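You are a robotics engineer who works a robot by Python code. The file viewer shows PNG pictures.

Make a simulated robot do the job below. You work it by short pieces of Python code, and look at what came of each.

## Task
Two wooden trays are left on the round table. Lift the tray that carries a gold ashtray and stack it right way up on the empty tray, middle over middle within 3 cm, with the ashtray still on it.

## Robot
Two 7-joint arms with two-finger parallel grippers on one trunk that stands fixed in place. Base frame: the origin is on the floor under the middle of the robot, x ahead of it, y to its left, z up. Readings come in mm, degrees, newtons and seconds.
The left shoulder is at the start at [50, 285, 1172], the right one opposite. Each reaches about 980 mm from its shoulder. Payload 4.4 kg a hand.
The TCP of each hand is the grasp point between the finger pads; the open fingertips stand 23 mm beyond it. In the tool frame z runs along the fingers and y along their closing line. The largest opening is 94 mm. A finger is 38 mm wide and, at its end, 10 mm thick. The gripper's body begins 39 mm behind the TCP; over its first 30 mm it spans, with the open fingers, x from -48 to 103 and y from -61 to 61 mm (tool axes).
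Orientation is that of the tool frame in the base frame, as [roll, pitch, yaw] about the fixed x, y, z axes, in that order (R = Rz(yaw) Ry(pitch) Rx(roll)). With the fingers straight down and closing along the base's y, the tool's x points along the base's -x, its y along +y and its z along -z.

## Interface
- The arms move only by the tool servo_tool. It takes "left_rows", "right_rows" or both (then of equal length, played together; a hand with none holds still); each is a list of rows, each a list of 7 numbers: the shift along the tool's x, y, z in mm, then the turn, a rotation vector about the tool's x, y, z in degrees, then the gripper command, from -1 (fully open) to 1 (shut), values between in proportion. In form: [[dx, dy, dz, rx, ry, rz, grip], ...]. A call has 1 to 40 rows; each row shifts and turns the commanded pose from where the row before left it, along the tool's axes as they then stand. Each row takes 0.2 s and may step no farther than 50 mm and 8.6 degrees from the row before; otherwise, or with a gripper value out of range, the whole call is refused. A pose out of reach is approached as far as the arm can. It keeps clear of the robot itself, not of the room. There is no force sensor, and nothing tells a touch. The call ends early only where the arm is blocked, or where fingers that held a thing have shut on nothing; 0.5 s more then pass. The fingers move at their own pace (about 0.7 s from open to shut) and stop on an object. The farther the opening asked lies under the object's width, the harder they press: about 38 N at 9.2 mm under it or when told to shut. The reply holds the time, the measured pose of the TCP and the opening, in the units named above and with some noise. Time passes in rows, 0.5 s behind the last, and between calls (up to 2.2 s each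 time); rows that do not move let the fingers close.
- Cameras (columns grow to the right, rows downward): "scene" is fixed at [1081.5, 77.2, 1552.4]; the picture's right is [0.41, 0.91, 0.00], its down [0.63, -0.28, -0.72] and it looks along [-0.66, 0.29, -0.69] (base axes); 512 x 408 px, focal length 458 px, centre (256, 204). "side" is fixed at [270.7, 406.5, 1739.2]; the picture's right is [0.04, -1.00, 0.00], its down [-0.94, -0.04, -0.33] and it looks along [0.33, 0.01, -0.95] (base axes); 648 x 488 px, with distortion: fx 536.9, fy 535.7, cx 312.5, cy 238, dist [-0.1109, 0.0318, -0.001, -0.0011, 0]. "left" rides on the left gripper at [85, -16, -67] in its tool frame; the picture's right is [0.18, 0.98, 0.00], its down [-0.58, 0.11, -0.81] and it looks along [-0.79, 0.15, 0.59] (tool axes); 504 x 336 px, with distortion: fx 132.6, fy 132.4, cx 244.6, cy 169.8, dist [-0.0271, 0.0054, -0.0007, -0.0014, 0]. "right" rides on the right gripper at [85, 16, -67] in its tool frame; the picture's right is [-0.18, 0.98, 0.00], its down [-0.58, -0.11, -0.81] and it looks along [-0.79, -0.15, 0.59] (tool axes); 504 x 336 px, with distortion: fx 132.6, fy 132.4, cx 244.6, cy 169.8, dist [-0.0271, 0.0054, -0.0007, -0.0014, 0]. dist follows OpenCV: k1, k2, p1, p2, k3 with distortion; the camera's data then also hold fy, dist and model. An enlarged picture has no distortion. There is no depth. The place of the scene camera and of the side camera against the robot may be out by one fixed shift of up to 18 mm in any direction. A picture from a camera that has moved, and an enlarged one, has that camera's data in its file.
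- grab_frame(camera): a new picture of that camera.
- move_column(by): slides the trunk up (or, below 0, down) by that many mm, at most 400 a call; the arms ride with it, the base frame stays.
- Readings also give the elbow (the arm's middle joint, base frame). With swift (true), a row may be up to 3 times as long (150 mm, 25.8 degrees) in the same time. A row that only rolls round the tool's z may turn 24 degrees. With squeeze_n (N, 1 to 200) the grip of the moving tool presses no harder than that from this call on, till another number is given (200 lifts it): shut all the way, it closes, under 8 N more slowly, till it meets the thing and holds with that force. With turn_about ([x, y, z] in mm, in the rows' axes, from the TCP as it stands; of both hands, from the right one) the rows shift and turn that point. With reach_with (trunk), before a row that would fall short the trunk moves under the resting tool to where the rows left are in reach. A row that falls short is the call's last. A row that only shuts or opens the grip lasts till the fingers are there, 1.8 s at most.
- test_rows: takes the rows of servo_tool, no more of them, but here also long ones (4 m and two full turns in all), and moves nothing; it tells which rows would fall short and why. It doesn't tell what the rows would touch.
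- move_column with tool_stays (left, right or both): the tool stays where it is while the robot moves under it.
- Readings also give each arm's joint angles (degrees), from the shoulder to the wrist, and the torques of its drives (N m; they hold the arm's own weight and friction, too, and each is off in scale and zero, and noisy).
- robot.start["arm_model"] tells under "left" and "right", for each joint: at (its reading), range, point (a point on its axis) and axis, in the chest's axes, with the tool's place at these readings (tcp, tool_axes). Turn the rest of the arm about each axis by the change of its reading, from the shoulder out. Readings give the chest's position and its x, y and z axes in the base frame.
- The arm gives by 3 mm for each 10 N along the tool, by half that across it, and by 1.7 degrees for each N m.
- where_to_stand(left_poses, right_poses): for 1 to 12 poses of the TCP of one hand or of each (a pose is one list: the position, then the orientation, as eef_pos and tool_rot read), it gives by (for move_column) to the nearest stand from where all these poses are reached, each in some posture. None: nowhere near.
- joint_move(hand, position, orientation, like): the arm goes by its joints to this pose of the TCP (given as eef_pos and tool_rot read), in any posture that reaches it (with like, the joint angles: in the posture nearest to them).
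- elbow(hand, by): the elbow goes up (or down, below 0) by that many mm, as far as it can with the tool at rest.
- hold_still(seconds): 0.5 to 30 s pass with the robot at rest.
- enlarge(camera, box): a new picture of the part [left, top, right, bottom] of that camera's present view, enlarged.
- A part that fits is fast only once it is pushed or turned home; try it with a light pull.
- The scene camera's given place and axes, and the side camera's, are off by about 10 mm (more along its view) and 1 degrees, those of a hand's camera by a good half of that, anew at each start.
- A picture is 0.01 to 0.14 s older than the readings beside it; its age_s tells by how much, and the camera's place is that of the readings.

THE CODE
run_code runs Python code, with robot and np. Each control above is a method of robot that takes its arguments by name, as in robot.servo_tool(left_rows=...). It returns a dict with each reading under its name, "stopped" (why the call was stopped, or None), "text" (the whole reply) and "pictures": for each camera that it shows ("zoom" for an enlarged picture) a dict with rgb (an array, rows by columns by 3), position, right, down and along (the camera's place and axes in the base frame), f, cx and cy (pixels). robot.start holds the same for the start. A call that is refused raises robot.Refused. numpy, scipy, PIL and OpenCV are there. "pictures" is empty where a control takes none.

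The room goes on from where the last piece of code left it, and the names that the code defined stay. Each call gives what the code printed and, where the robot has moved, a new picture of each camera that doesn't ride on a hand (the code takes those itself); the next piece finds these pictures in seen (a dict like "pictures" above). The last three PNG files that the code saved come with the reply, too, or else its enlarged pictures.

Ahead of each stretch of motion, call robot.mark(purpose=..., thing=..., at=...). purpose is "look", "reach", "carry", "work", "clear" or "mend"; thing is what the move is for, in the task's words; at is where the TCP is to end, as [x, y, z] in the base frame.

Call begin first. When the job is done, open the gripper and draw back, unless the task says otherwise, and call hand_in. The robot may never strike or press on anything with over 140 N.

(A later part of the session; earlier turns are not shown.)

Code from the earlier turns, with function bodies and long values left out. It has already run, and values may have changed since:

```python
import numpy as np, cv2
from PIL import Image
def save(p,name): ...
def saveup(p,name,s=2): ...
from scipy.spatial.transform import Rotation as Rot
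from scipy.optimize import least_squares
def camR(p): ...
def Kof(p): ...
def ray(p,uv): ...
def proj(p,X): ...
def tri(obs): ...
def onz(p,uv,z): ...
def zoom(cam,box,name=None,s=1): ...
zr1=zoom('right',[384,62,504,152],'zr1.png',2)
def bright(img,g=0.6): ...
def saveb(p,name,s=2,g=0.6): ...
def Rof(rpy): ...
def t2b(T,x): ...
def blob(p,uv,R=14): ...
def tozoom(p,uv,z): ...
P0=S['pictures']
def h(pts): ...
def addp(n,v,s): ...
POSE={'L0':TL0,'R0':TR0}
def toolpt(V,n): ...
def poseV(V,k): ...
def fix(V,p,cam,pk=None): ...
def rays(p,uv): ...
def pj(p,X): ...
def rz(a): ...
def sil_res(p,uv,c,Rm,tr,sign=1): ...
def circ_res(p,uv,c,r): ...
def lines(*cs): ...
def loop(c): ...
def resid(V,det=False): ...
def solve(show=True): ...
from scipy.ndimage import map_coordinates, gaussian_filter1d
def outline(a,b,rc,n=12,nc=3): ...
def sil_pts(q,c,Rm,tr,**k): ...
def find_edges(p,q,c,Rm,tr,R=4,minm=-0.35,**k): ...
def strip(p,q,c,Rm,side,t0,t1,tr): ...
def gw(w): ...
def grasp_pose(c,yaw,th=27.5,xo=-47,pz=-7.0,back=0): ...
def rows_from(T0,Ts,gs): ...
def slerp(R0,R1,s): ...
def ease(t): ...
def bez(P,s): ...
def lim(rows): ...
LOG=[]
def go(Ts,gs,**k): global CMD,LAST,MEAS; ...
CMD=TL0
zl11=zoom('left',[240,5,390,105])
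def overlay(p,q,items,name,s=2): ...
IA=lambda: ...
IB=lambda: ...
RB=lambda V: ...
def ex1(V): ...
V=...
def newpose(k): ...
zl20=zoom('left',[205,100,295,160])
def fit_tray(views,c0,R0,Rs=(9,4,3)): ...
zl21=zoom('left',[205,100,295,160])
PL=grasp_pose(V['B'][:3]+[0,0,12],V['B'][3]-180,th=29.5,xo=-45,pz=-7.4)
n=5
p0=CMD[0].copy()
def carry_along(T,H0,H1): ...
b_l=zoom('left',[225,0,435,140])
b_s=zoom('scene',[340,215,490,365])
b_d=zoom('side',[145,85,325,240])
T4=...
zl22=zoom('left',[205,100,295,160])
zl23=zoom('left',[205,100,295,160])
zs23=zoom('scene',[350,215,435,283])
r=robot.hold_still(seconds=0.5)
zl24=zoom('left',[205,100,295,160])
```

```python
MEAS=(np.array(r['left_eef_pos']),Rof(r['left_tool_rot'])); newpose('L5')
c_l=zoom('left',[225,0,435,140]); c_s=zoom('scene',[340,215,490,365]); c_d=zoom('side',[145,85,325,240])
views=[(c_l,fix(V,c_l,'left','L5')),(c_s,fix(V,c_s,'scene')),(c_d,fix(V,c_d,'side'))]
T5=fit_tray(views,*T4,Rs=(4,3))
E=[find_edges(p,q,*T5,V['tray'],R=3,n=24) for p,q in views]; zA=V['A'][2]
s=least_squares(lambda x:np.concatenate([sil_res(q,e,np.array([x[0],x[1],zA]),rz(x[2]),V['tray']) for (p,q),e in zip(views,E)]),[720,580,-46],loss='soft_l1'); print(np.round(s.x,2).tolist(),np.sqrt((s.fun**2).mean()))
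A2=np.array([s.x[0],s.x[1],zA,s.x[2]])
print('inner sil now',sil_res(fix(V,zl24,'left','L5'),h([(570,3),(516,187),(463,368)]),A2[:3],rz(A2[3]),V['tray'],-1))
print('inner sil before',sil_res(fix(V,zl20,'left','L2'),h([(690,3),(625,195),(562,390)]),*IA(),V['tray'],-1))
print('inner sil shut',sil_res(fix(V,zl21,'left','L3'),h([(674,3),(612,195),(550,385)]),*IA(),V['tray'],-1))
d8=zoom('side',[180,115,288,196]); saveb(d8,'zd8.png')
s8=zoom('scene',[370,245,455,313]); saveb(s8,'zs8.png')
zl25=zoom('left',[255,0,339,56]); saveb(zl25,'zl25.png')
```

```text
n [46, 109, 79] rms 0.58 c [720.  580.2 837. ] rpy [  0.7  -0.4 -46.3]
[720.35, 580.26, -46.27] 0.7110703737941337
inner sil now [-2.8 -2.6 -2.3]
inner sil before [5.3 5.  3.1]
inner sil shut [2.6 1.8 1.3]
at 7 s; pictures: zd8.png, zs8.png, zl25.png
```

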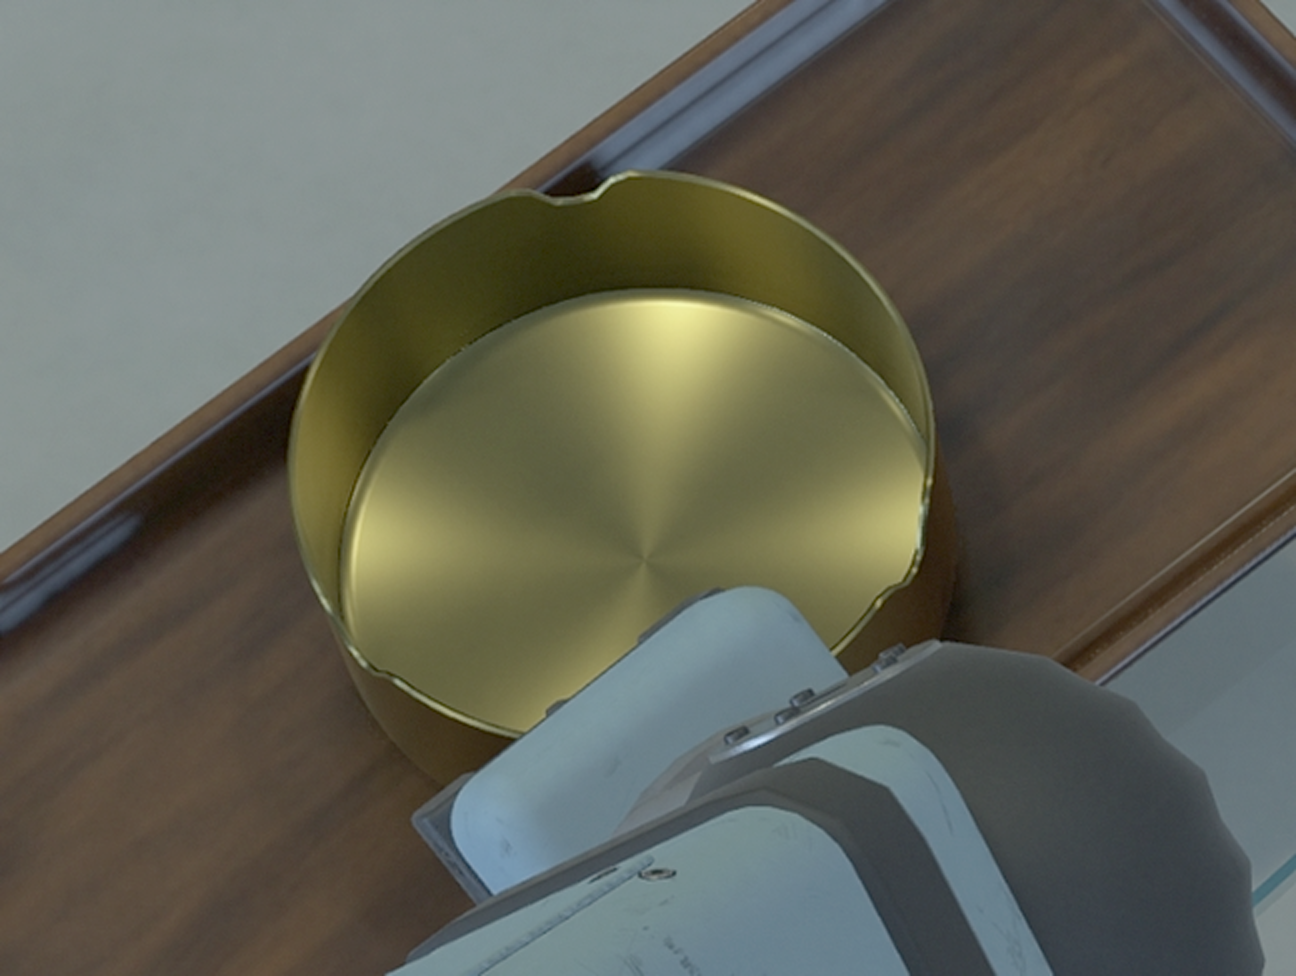

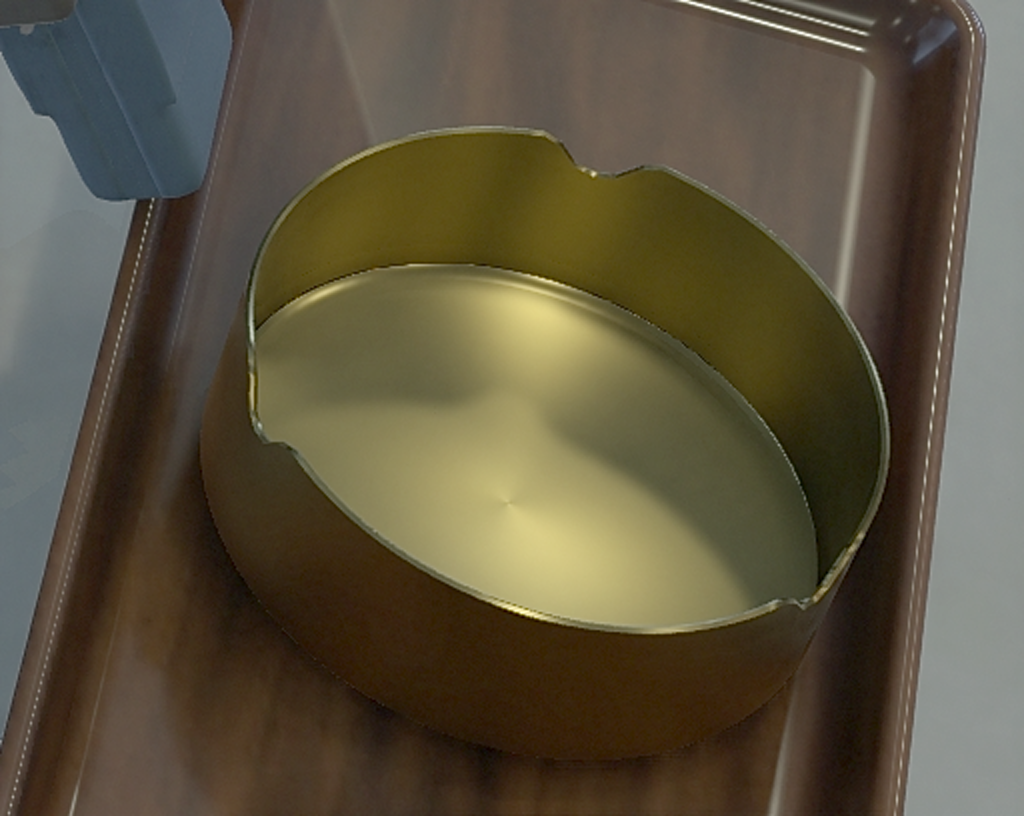

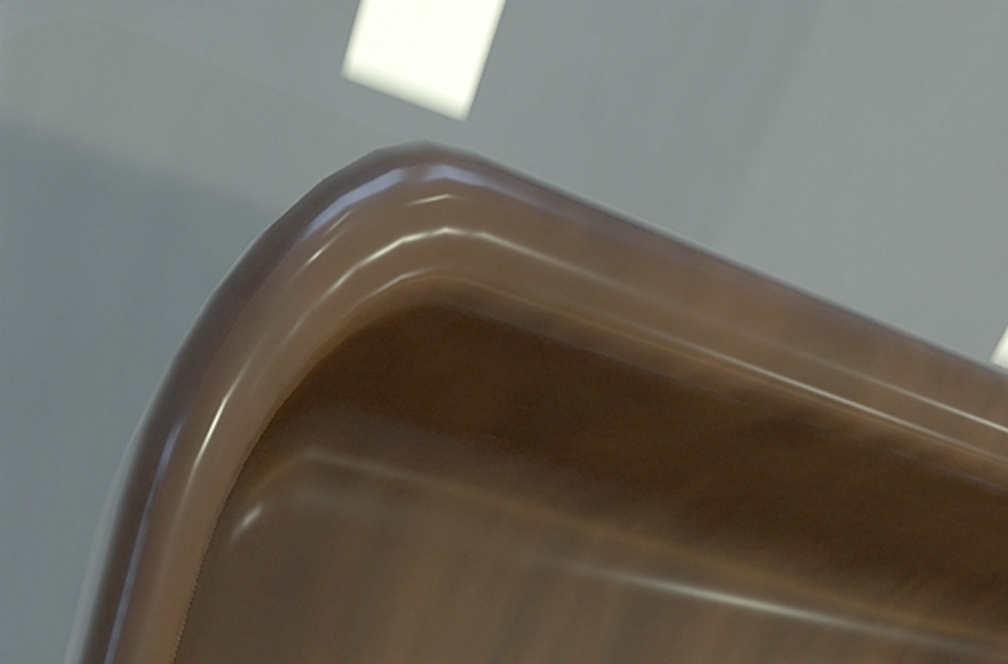

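```python
ash2,e=tri([(fix(V,d8,'side'),h((645,560))[0]),(fix(V,s8,'scene'),h((506,503))[0])]); print(ash2,e,rz(A2[3]).T@(ash2-A2[:3]))
def strip2(p,q,c,Rm,side,t0,t1,tr):
    a,b=tr[:2]; n={'+y':(0,1,0),'-y':(0,-1,0),'+x':(1,0,0),'-x':(-1,0,0)}[side]; n=np.array(n,float); e=(b if 'y' in side else a)-tr[3]
    t=np.array([1,0,0.]) if 'y' in side else np.array([0,1,0.])
    o=Rm.T@(q['position']-c); dv=np.array([o@n-e,o[2]]); el=np.degrees(np.arctan2(dv[1],dv[0])); D=np.linalg.norm(dv); dv/=D; m=n*dv[1]-np.array([0,0,1.])*dv[0]
    s=np.arange(-18,10,.025); ts=np.linspace(t0,t1,50)
    X=(n*e)[None,None]+ts[:,None,None]*t+s[None,:,None]*m; uv=pj(q,X.reshape(-1,3)@Rm.T+c)
    im=np.stack([map_coordinates(p['rgb'][...,k].astype(float),uv.T[::-1],order=3) for k in range(3)],-1).reshape(50,-1,3)
    im=np.vstack([im[::2],np.repeat(im.mean(0)[None],35,0)]); im=bright(np.clip(im*1.8,0,255),.7); im=np.vstack([im,np.zeros((22,im.shape[1],3),np.uint8)])
    for k in range(-18,10,1): x=int((k+18)/.025); cv2.line(im,(x,56),(x,66),(255,255,255),1); cv2.putText(im,str(k),(x-8,78),0,.35,(255,255,255))
    cv2.putText(im,f'{side} el {el:.1f} D {D:.0f}',(10,20),0,.5,(255,255,0)); return im
L=[]
IA2=(A2[:3],rz(A2[3]))
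for p,cam,pk,T,side,t0,t1 in [(zl20,'left','L2',IA(),'-y',-90,-72),(zl21,'left','L3',IA(),'-y',-90,-72),(zl11,'left','L1',IA(),'-y',-115,-90),(zl24,'left','L5',IA2,'-y',-85,-68),(zr1,'right','R0',IA(),'-y',30,60),(zl25,'left','L5',IA2,'-x',-45,-20),(c_l,'left','L5',IA2,'+y',-110,-70)]:
    L.append(strip2(p,fix(V,p,cam,pk),*T,side,t0,t1,V['tray']))
Image.fromarray(np.vstack(L)).save('strips.png')
```

```text
[722.2 581.4 829.3] [0.2, 0.2] [ 0.4  2.1 -7.6]
at 7 s; pictures: strips.png
```

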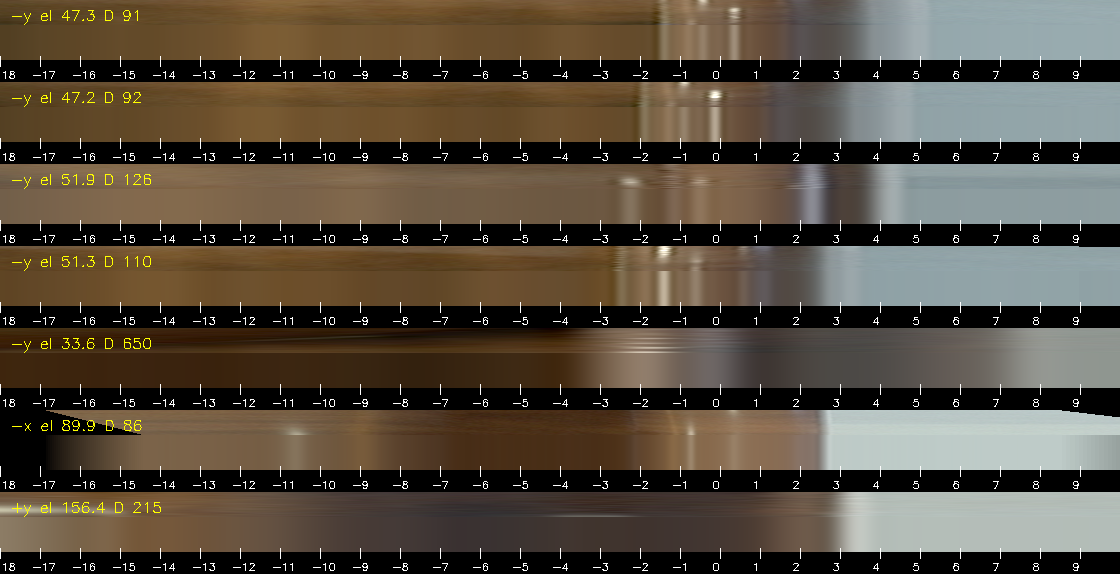

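```python
G=grasp_pose(A2[:3],A2[3],th=30,xo=0,pz=-8.6); zt=G[1][:,2]
robot.mark(purpose='mend',thing='tray that carries the gold ashtray',at=[float(v) for v in G[0]])
n=9; ss=[ease((i+1)/n) for i in range(n)]
Ts=[(bez([CMD[0],CMD[0]-zt*14,G[0]-zt*36,G[0]-zt*24,G[0]-zt*12,G[0]],s),slerp(CMD[1],G[1],min(1,1.7*s))) for s in ss]
for T in Ts: print(rz(A2[3]).T@(t2b(T,(0,0,23))-A2[:3]))
print(robot.test_rows(left_rows=rows_from(CMD,Ts,[gw(10)]*n))['text'])
r=go(Ts,[gw(10)]*n)
newpose('L6')
zl30=zoom('left',[205,100,295,160]); overlay(zl30,fix(V,zl30,'left','L6'),[IA2],'zl20.png')
zs30=zoom('scene',[350,235,435,303]); saveb(zs30,'zs20.png')
```

```text
[-42.6 -67.   14.5]
[-37.8 -69.7  18.1]
[-26.4 -72.1  19.8]
[-13.3 -72.5  17.6]
[ -4.3 -70.4  12. ]
[ -0.8 -66.7   4.7]
[ -0.  -62.9  -2.1]
[ -0.  -60.1  -6.8]
[ -0.  -59.1  -8.6]
every row is in reach
{'stopped': None, 't': 9.6, 'left_eef_pos': [668.9, 531.2, 848.9], 'left_tool_rot': [149.9, -0.1, 133.6], 'left_grip_width': 9.5, 'left_joint angles': [-66.1, 138.9, 20.3, 87.7, 72.8, -37.5, 12.3], 'left_joint torques': [24.97, 6.34, 4.87, -3.36, -0.3, -0.13, -0.28], 'left_elbow': [352.6, 554.3, 1282.6], "left joints allow a turn about the tool's z of": [190.0, -160.0], 'chest position': [0.6, 0.7, 1170.8]}
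err [-0.4 -0.3  0.8] [-0.1  0.   0.2]
at 10 s; pictures: scene, side, zl20.png, zs20.png
```

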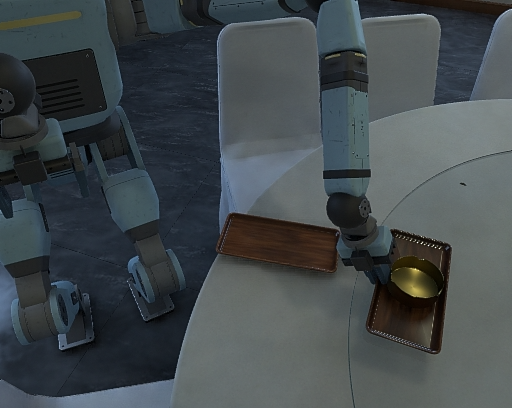

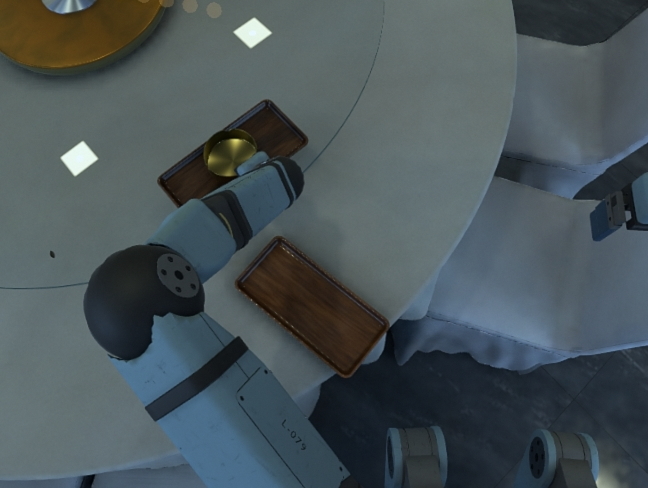

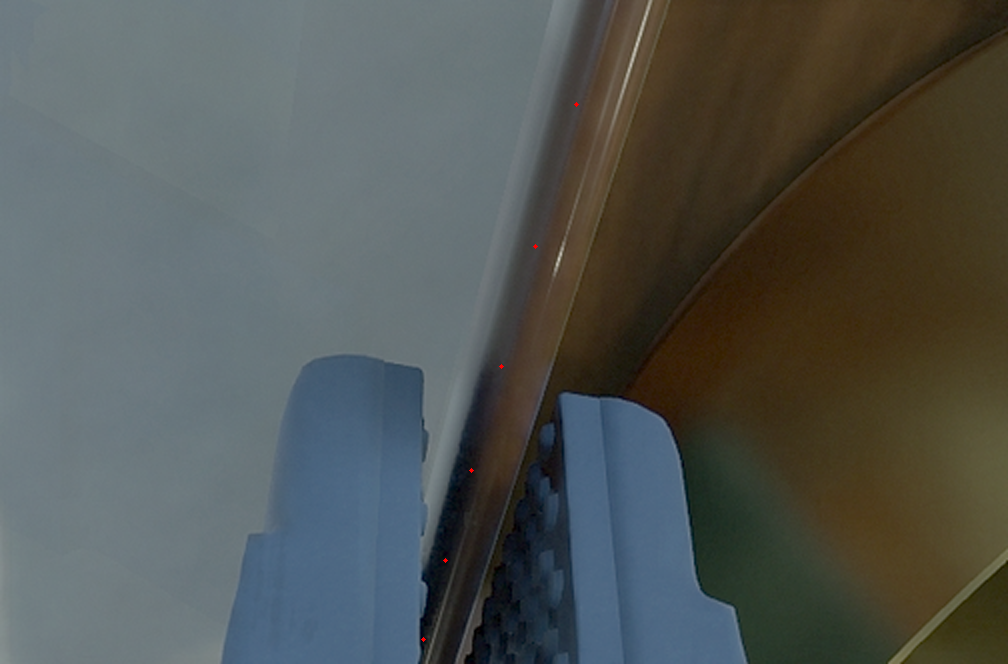

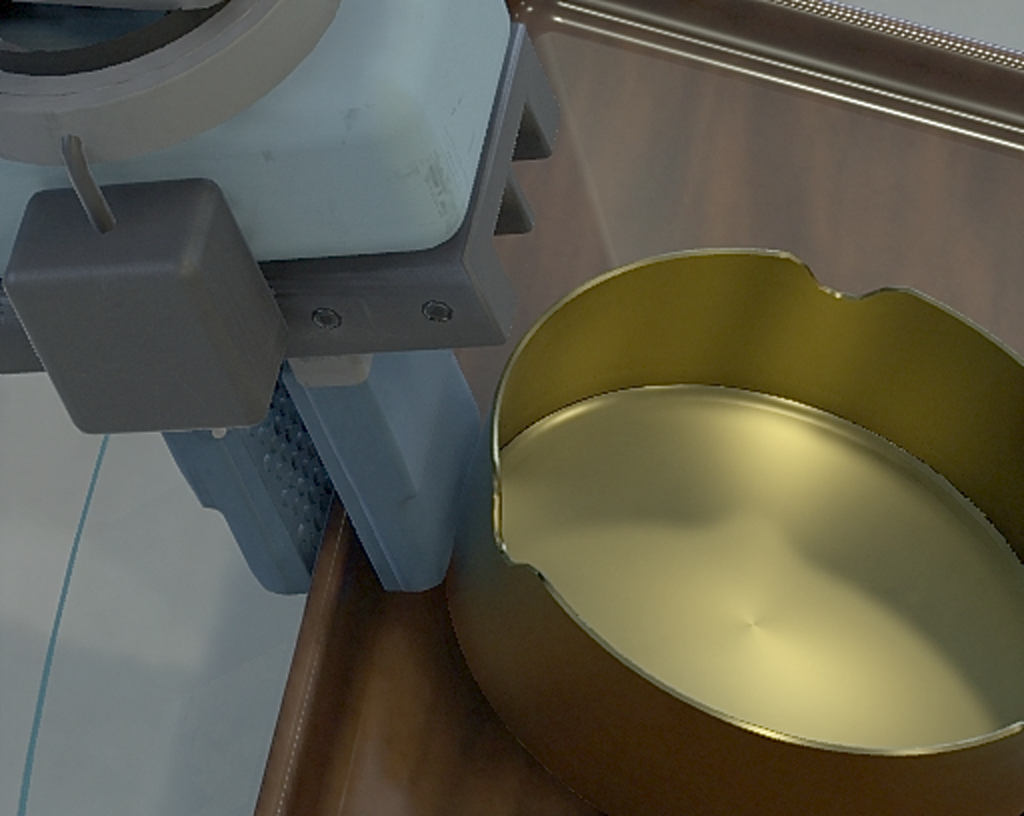

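```python
def upd(r):
    global MEAS
    MEAS=(np.array(r['left_eef_pos']),Rof(r['left_tool_rot']))
    print(r['t'],r['left_grip_width'],r['left_eef_pos'],r['left_tool_rot'],r['left_joint torques'])
r=go([CMD],[1.0])
for i in range(3): upd(robot.hold_still(seconds=0.5))
newpose('L7')
zl31=zoom('left',[205,100,295,160]); overlay(zl31,fix(V,zl31,'left','L7'),[IA2],'zl20.png')
zs31=zoom('scene',[350,235,435,303]); saveb(zs31,'zs20.png')
def look(k,T0,Rs=(6,3),bs=[340,215,490,365],bd=[145,85,325,240]):
    global v_l,v_s,v_d
    newpose(k); v_l=zoom('left',[225,0,465,160]); v_s=zoom('scene',bs); v_d=zoom('side',bd)
    return fit_tray([(v_l,fix(V,v_l,'left',k)),(v_s,fix(V,v_s,'scene')),(v_d,fix(V,v_d,'side'))],*T0,Rs=Rs)
T7=look('L7',IA2); overlay(v_l,fix(V,v_l,'left','L7'),[T7],'a_l.png'); held0=v_l
```

```text
{'stopped': None, 't': 10.1, 'left_eef_pos': [669.0, 531.3, 848.7], 'left_tool_rot': [149.8, 0.0, 133.7], 'left_grip_width': 4.2, 'left_joint angles': [-66.2, 138.9, 20.4, 87.8, 72.4, -37.5, 12.8], 'left_joint torques': [25.54, 6.28, 5.48, -4.51, -0.6, -0.1, -0.23], 'left_elbow': [351.3, 554.9, 1282.1], "left joints allow a turn about the tool's z of": [190.0, -160.0], 'chest position': [0.5, 0.8, 1170.8]}
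err [-0.3 -0.2  0.6] [-0.2 -0.   0. ]
10.6 4.2 [669.0, 531.3, 848.7] [149.7, 0.1, 133.7] [25.06, 6.56, 5.19, -3.93, -0.56, -0.18, -0.14]
11.1 4.2 [669.0, 531.3, 848.7] [149.7, 0.1, 133.7] [26.1, 6.93, 5.33, -4.43, -0.64, -0.14, -0.29]
11.6 4.2 [669.0, 531.4, 848.7] [149.7, 0.1, 133.7] [25.43, 6.41, 4.96, -3.84, -0.51, -0.27, -0.35]
n [17, 100, 66] rms 0.67 c [720.6 580.1 836.7] rpy [  0.5  -0.3 -46.3]
at 12 s; pictures: scene, side, zl20.png, zs20.png, a_l.png
```

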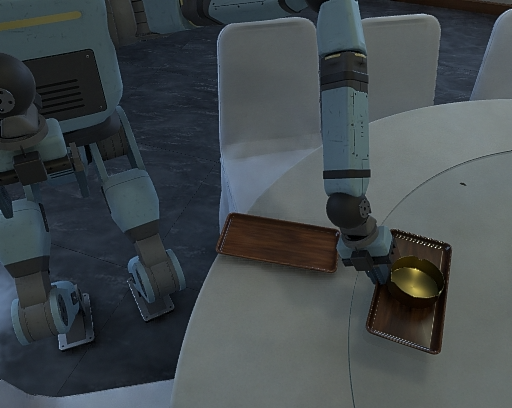

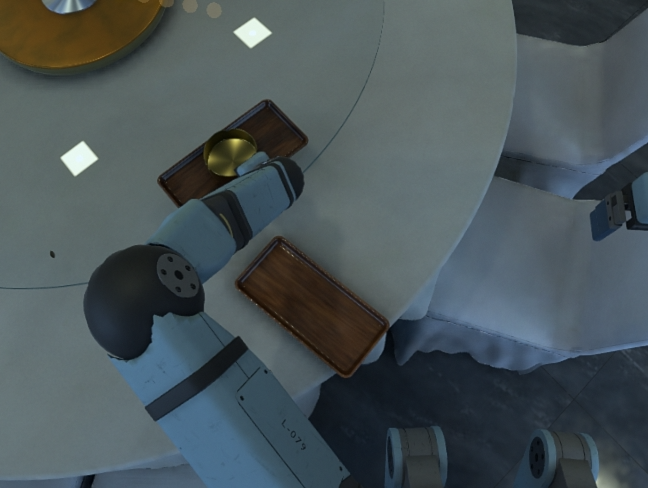

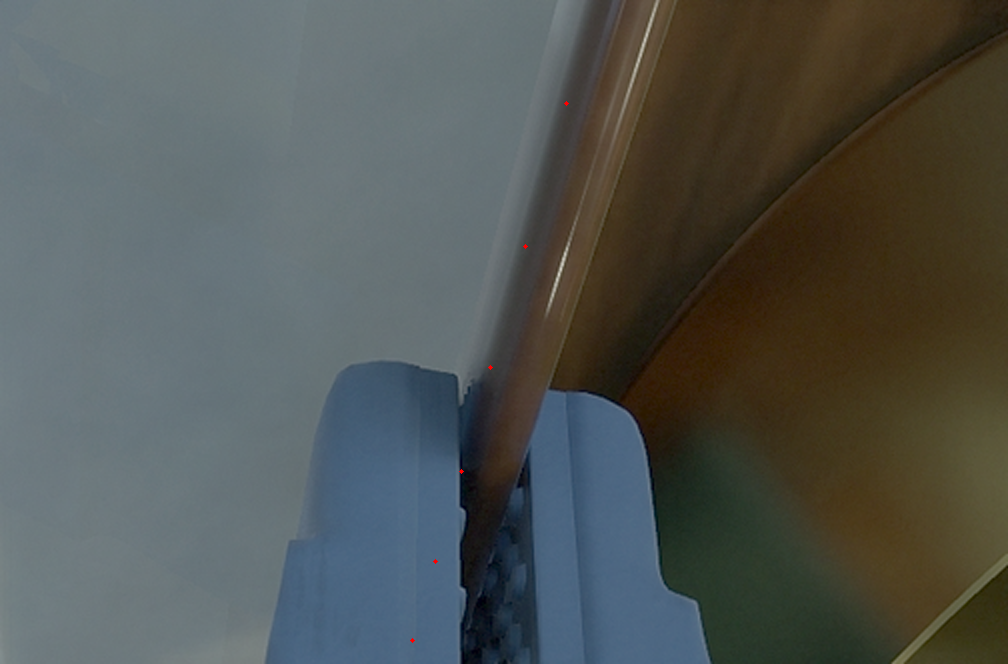

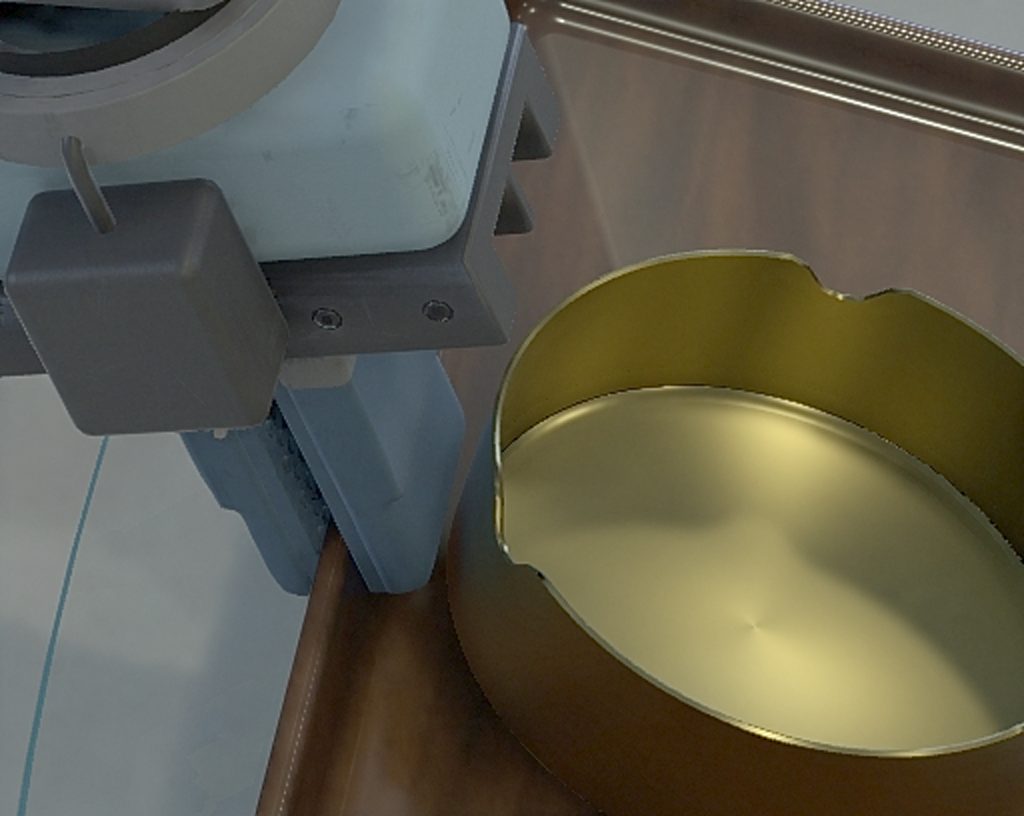

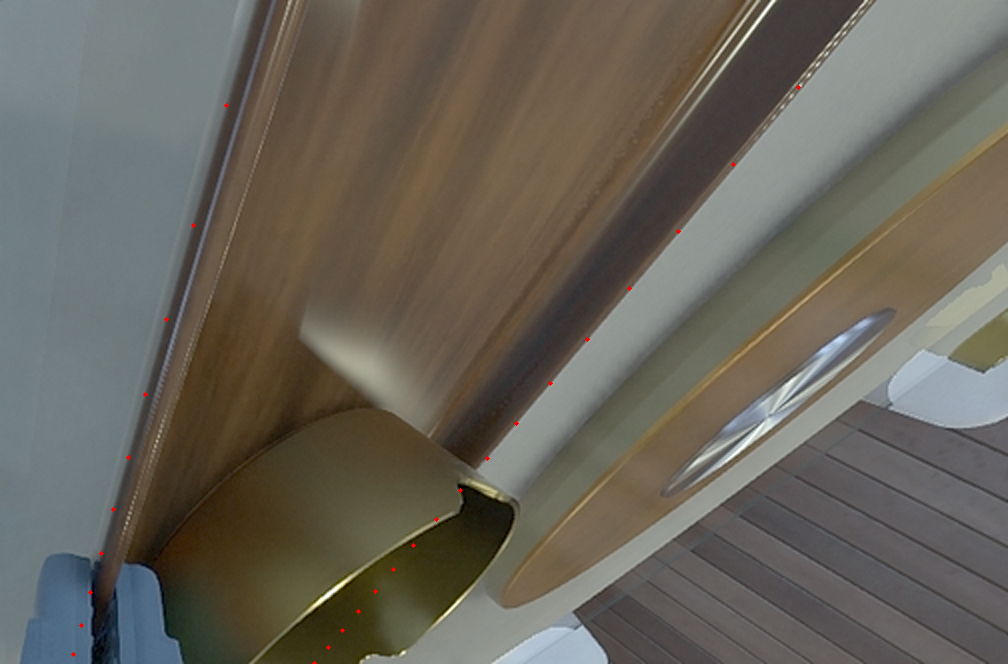

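```python
GP=np.array([0,0,18.])
def lean(T,deg,dp):
    c=t2b(T,GP); R=T[1]@Rot.from_rotvec([-deg,0,0],degrees=True).as_matrix(); return (c+np.array(dp,float)-R@GP,R)
PL=grasp_pose(V['B'][:3]+[0,0,12],V['B'][3]-180,th=30,xo=0,pz=-8.6)
robot.mark(purpose='carry',thing='tray that carries the gold ashtray',at=[float(v) for v in PL[0]])
n=4; Ts=[lean(G,5*ease((i+1)/n),[0,0,4*ease((i+1)/n)]) for i in range(n)]
print(Rot.from_matrix(Ts[-1][1]).as_euler('xyz',degrees=True))
tt=robot.test_rows(left_rows=rows_from(CMD,Ts,[1.]*n))['text']; print(tt)
if 'every row' in tt:
    r=go(Ts,[1.]*n)
    T8=look('L8',carry_along(T7,POSE['L7'],MEAS),Rs=(14,8,4,3))
    overlay(v_l,fix(V,v_l,'left','L8'),[T8],'a_l.png')
    zl32=zoom('left',[205,100,295,160]); saveb(zl32,'zl20.png')
    zs32=zoom('scene',[350,235,435,303]); saveb(zs32,'zs20.png')
```

```text
[145.    0.  133.7]
every row is in reach
{'stopped': None, 't': 12.9, 'left_eef_pos': [667.4, 530.0, 850.2], 'left_tool_rot': [145.4, 0.2, 133.7], 'left_grip_width': 4.2, 'left_joint angles': [-66.0, 139.1, 19.8, 89.8, 63.0, -39.2, 21.7], 'left_joint torques': [28.28, 7.49, 6.58, -4.66, -0.72, -0.57, -0.23], 'left_elbow': [351.8, 556.9, 1283.5], "left joints allow a turn about the tool's z of": [200.0, -150.0], 'chest position': [1.3, 1.4, 1170.8]}
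err [-1.  -0.6 -1.1] [ 0.4 -0.2 -0.1]
n [17, 103, 74] rms 0.4 c [720.  580.  841.8] rpy [  2.9  -0.3 -46.3]
at 13 s; pictures: scene, side, a_l.png, zl20.png, zs20.png
```

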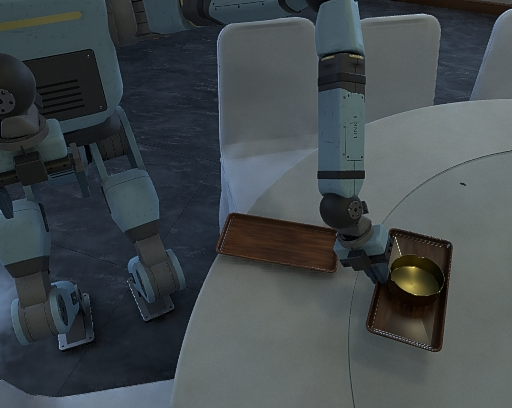

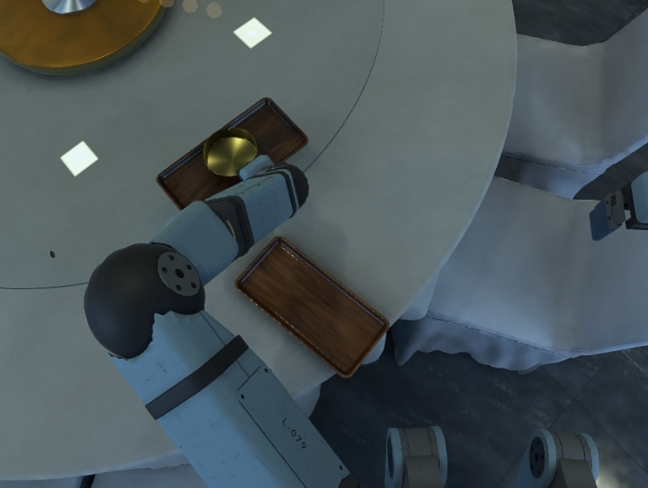

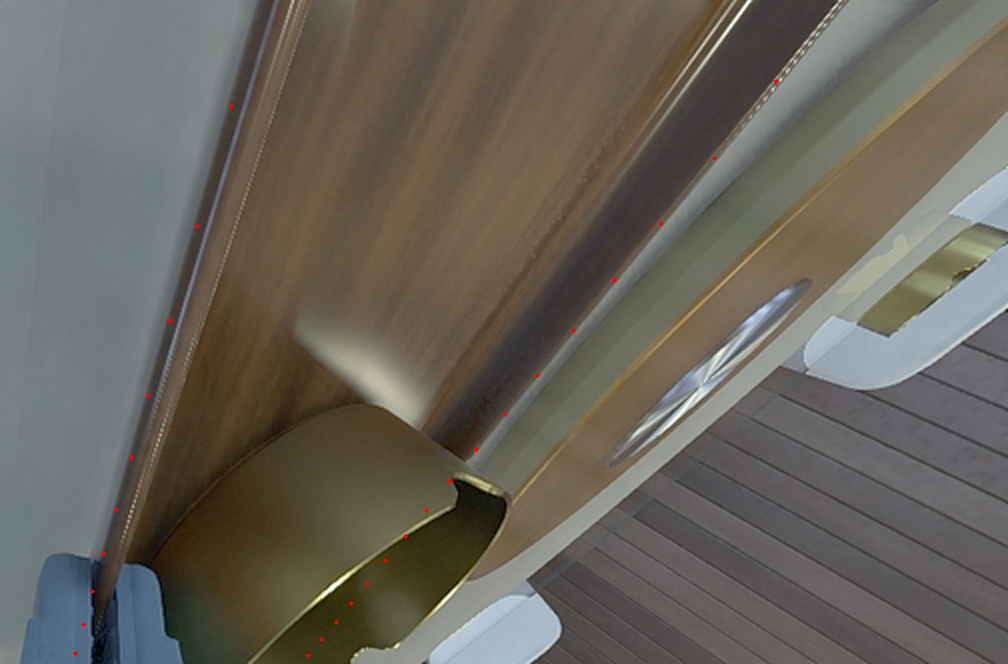

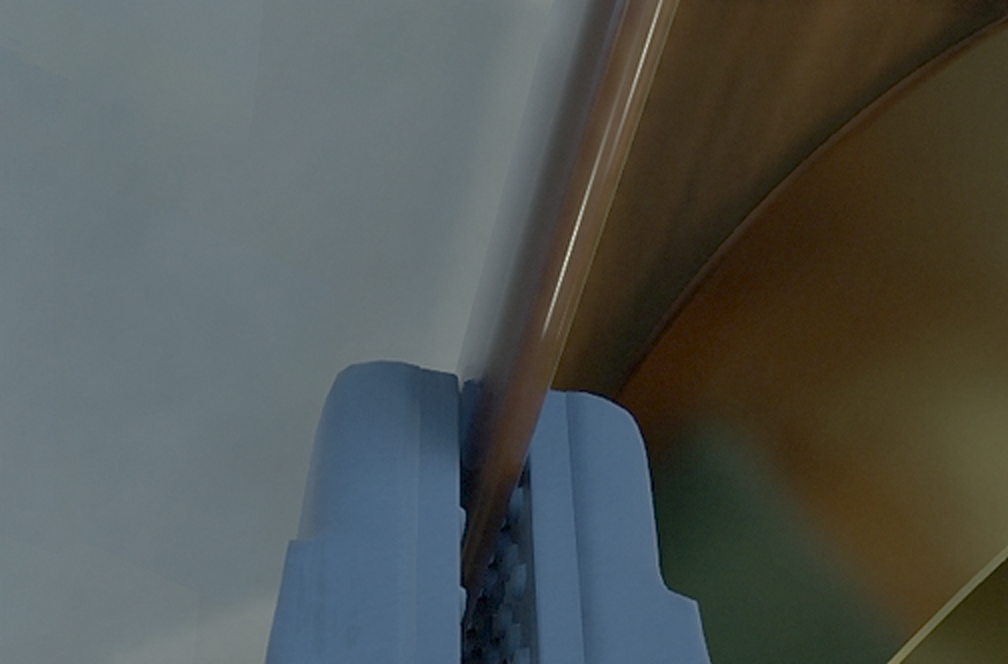

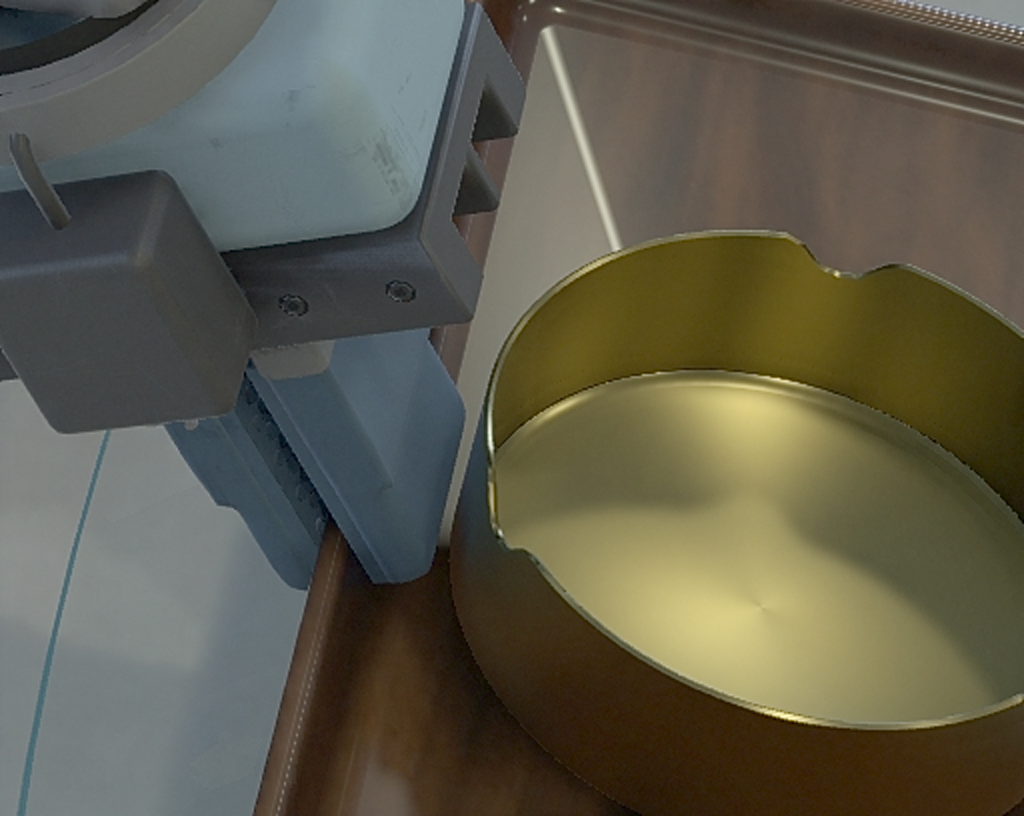

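```python
def rel(T): 
    R=MEAS[1].T@T[1]; return MEAS[1].T@(T[0]-MEAS[0]),Rot.from_matrix(R).as_euler('xyz',degrees=True)
def faredge(p):
    # column of the far rim's outline in the hand picture, at a few rows
    g=p['rgb'].astype(float); red=gaussian_filter1d(g[...,0]-g[...,1],1.0,axis=1); out=[]
    for v in (110,140,170):
        row=gaussian_filter1d(g[v,:,1],1.2,order=1); u0=int(330-(v-112)*.85); w=row[u0-25:u0+14]; out.append(u0-25+int(w.argmax()))
    return out
print(faredge(held0),faredge(v_l),rel(T8))
for i in range(2):
    upd(robot.hold_still(seconds=1.0)); T9=look('L9',T8,Rs=(8,4,3)); print(faredge(v_l),rel(T9))
overlay(v_l,fix(V,v_l,'left','L9'),[T9],'a_l.png')
zl32=zoom('left',[205,100,295,160]); saveb(zl32,'zl20.png')
```

```text
[344, 318, 293] [333, 308, 283] (array([-0.1, 55. , 48.1]), array([148.3,   0.1, 180. ]))
13.9 4.2 [667.6, 529.9, 850.3] [145.4, 0.2, 133.7] [29.44, 7.1, 6.9, -5.44, -0.85, -0.5, -0.14]
n [17, 103, 83] rms 0.43 c [720.1 579.8 841.5] rpy [  3.1  -0.2 -46.3]
[332, 308, 283] (array([-0.2, 54.6, 48.4]), array([148.5,  -0. , 180. ]))
14.9 4.2 [667.5, 529.9, 850.3] [145.4, 0.2, 133.7] [29.51, 6.73, 6.66, -5.31, -0.83, -0.42, -0.13]
n [17, 102, 84] rms 0.45 c [720.1 579.8 841.4] rpy [  3.   -0.2 -46.3]
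[332, 307, 282] (array([-0.3, 54.6, 48.5]), array([148.4,   0. , 180. ]))
at 15 s; pictures: scene, side, a_l.png, zl20.png
```

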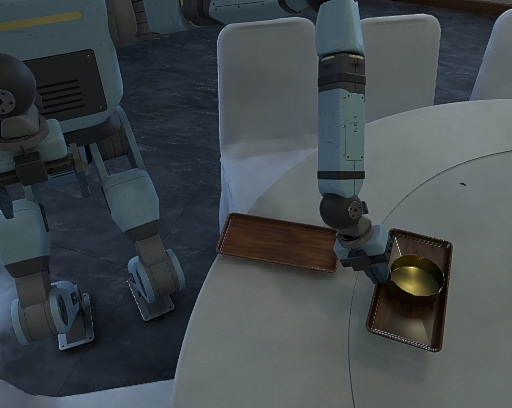

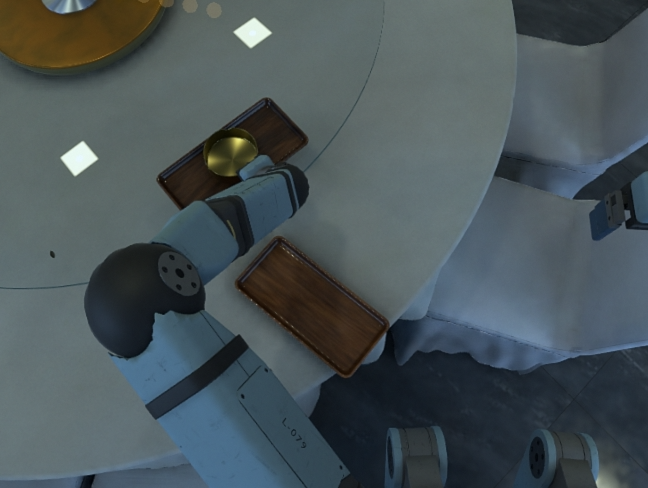

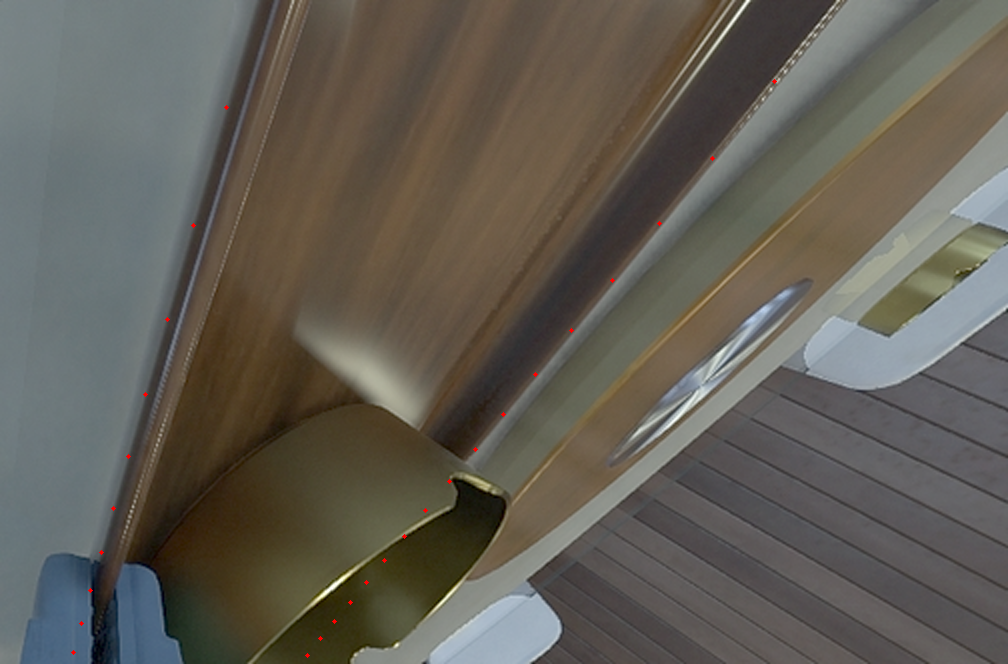

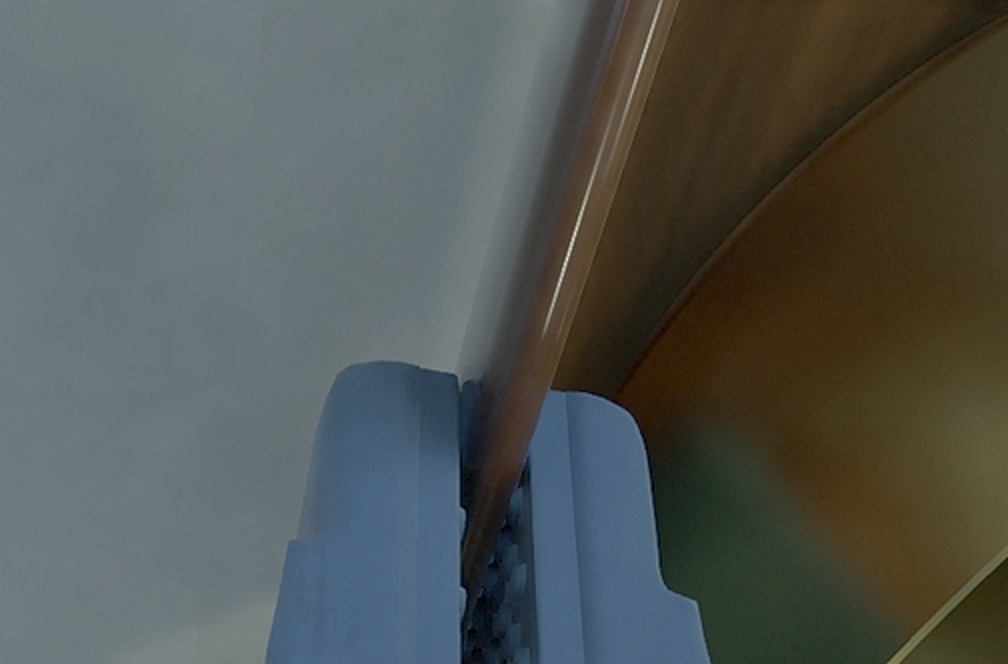

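```python
qd=fix(V,P0['side'],'side'); ge=np.array([onz(qd,u,823)[:2] for u in [(0,287),(100,279),(200,246),(300,176),(370,71),(384,10)]])
s=least_squares(lambda x:np.linalg.norm(ge-x[:2],axis=1)-x[2],[1100,950,600]); GL=s.x; print('glass',GL,s.fun)
Tnow=(T9[0],rz(-46.3)@Rot.from_euler('x',2.5,degrees=True).as_matrix())
HREL=(Tnow[1].T@(CMD[0]-Tnow[0]),Tnow[1].T@CMD[1])
def hand_for(c,yaw,roll):
    R=rz(yaw)@Rot.from_euler('x',roll,degrees=True).as_matrix(); return (np.array(c)+R@HREL[0],R@HREL[1])
def mj(t): t=np.clip(t,0,1); return t**3*(10-15*t+6*t*t)
cB=np.array([465.3,419.6]); yB=53.15-180
n=36; Ts=[]; O=outline(137.3,66.4,14)[0]
for i in range(1,n+1):
    sxy=mj((i-2)/28); up=mj(i/8); dn=mj((i-22)/14)
    c=np.r_[Tnow[0][:2]+(cB-Tnow[0][:2])*sxy, Tnow[0][2]+14*up+(804-Tnow[0][2]-14)*dn]; yaw=-46.3+(yB+46.3)*sxy; roll=2.5-2.0*mj((i-20)/16)
    Ts.append(hand_for(c,yaw,roll)); clr=(np.linalg.norm((O@rz(yaw).T+c)[:,:2]-GL[:2],axis=1)-GL[2]).min()
    cam=t2b(Ts[-1],(103,-16,-67))
    if i%2==0: print(i,c,round(yaw,1),'clear of glass',round(clr),'cam',round(np.linalg.norm(cam[:2]-GL[:2])-GL[2]),round(cam[2]))
rows=rows_from(CMD,Ts,[1.]*n); print(lim(rows)); print(robot.test_rows(left_rows=rows)['text'])
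```

```text
glass [1139.3  977.3  683.1] [ 0.8 -1.8  0.9  0.9 -1.1  0.5]
2 [720.1 579.8 842.8] -46.3 clear of glass -172 cam 25 898
4 [719.3 579.3 848.4] -46.6 clear of glass -171 cam 26 904
6 [714.2 576.1 853.9] -48.2 clear of glass -165 cam 30 910
8 [702.4 568.7 855.4] -51.9 clear of glass -154 cam 38 911
10 [683.2 556.6 855.4] -58.0 clear of glass -140 cam 50 911
12 [657.3 540.3 855.4] -66.1 clear of glass -126 cam 64 911
14 [626.4 520.9 855.4] -75.9 clear of glass -108 cam 79 911
16 [592.7 499.7 855.4] -86.6 clear of glass -84 cam 93 911
18 [559.  478.5 855.4] -97.2 clear of glass -57 cam 105 911
20 [528.1 459.1 855.4] -107.0 clear of glass -27 cam 114 911
22 [502.2 442.8 855.4] -115.2 clear of glass 1 cam 122 911
24 [483.  430.7 854.2] -121.3 clear of glass 23 cam 127 910
26 [471.2 423.3 847.9] -125.0 clear of glass 38 cam 131 905
28 [466.1 420.1 836.5] -126.6 clear of glass 45 cam 132 894
30 [465.3 419.6 822.9] -126.8 clear of glass 46 cam 132 882
32 [465.3 419.6 811.4] -126.8 clear of glass 46 cam 132 871
34 [465.3 419.6 805.2] -126.8 clear of glass 46 cam 132 865
36 [465.3 419.6 804. ] -126.8 clear of glass 46 cam 132 864
(np.float64(18.396552279891836), np.float64(5.3756544485277935))
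every row is in reach
at 15 s; pictures: scene, side
```

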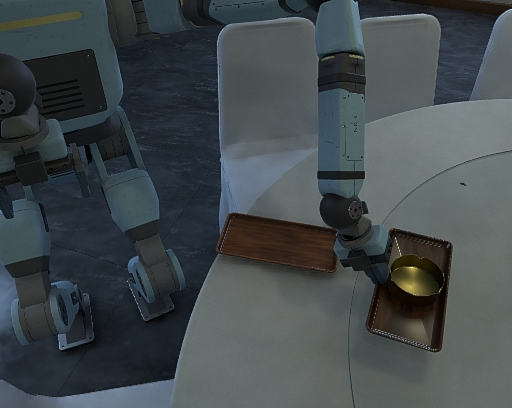

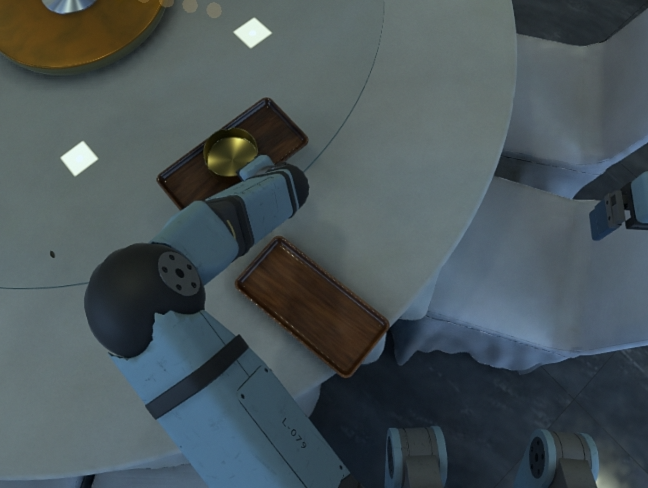

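```python
n=6; Ts=[hand_for(Tnow[0]+[0,0,13*mj(i/n)],-46.3,2.5) for i in range(1,n+1)]
r=go(Ts,[1.]*n)
T10=look('L10',carry_along(T9,POSE['L9'],MEAS),Rs=(12,6,3)); print(faredge(v_l),rel(T10))
overlay(v_l,fix(V,v_l,'left','L10'),[T10],'a_l.png')
zl32=zoom('left',[205,100,295,160]); saveb(zl32,'zl20.png')
```

```text
{'stopped': None, 't': 16.2, 'left_eef_pos': [668.1, 529.1, 864.6], 'left_tool_rot': [145.3, 0.1, 133.8], 'left_grip_width': 4.2, 'left_joint angles': [-64.1, 138.8, 19.5, 90.7, 64.2, -39.9, 20.4], 'left_joint torques': [29.18, 7.77, 6.4, -4.45, -0.78, -0.55, -0.3], 'left_elbow': [346.2, 559.9, 1294.2], "left joints allow a turn about the tool's z of": [200.0, -150.0], 'chest position': [1.2, 1.3, 1170.8]}
err [-0.3 -1.5  0.3] [ 0.3 -0.  -0.1]
n [17, 99, 91] rms 0.43 c [719.2 580.1 855.3] rpy [  2.9  -0.2 -46.3]
[330, 306, 281] (array([ 1.4, 54.1, 48.7]), array([148.2,   0.1, 180. ]))
at 16 s; pictures: scene, side, a_l.png, zl20.png
```

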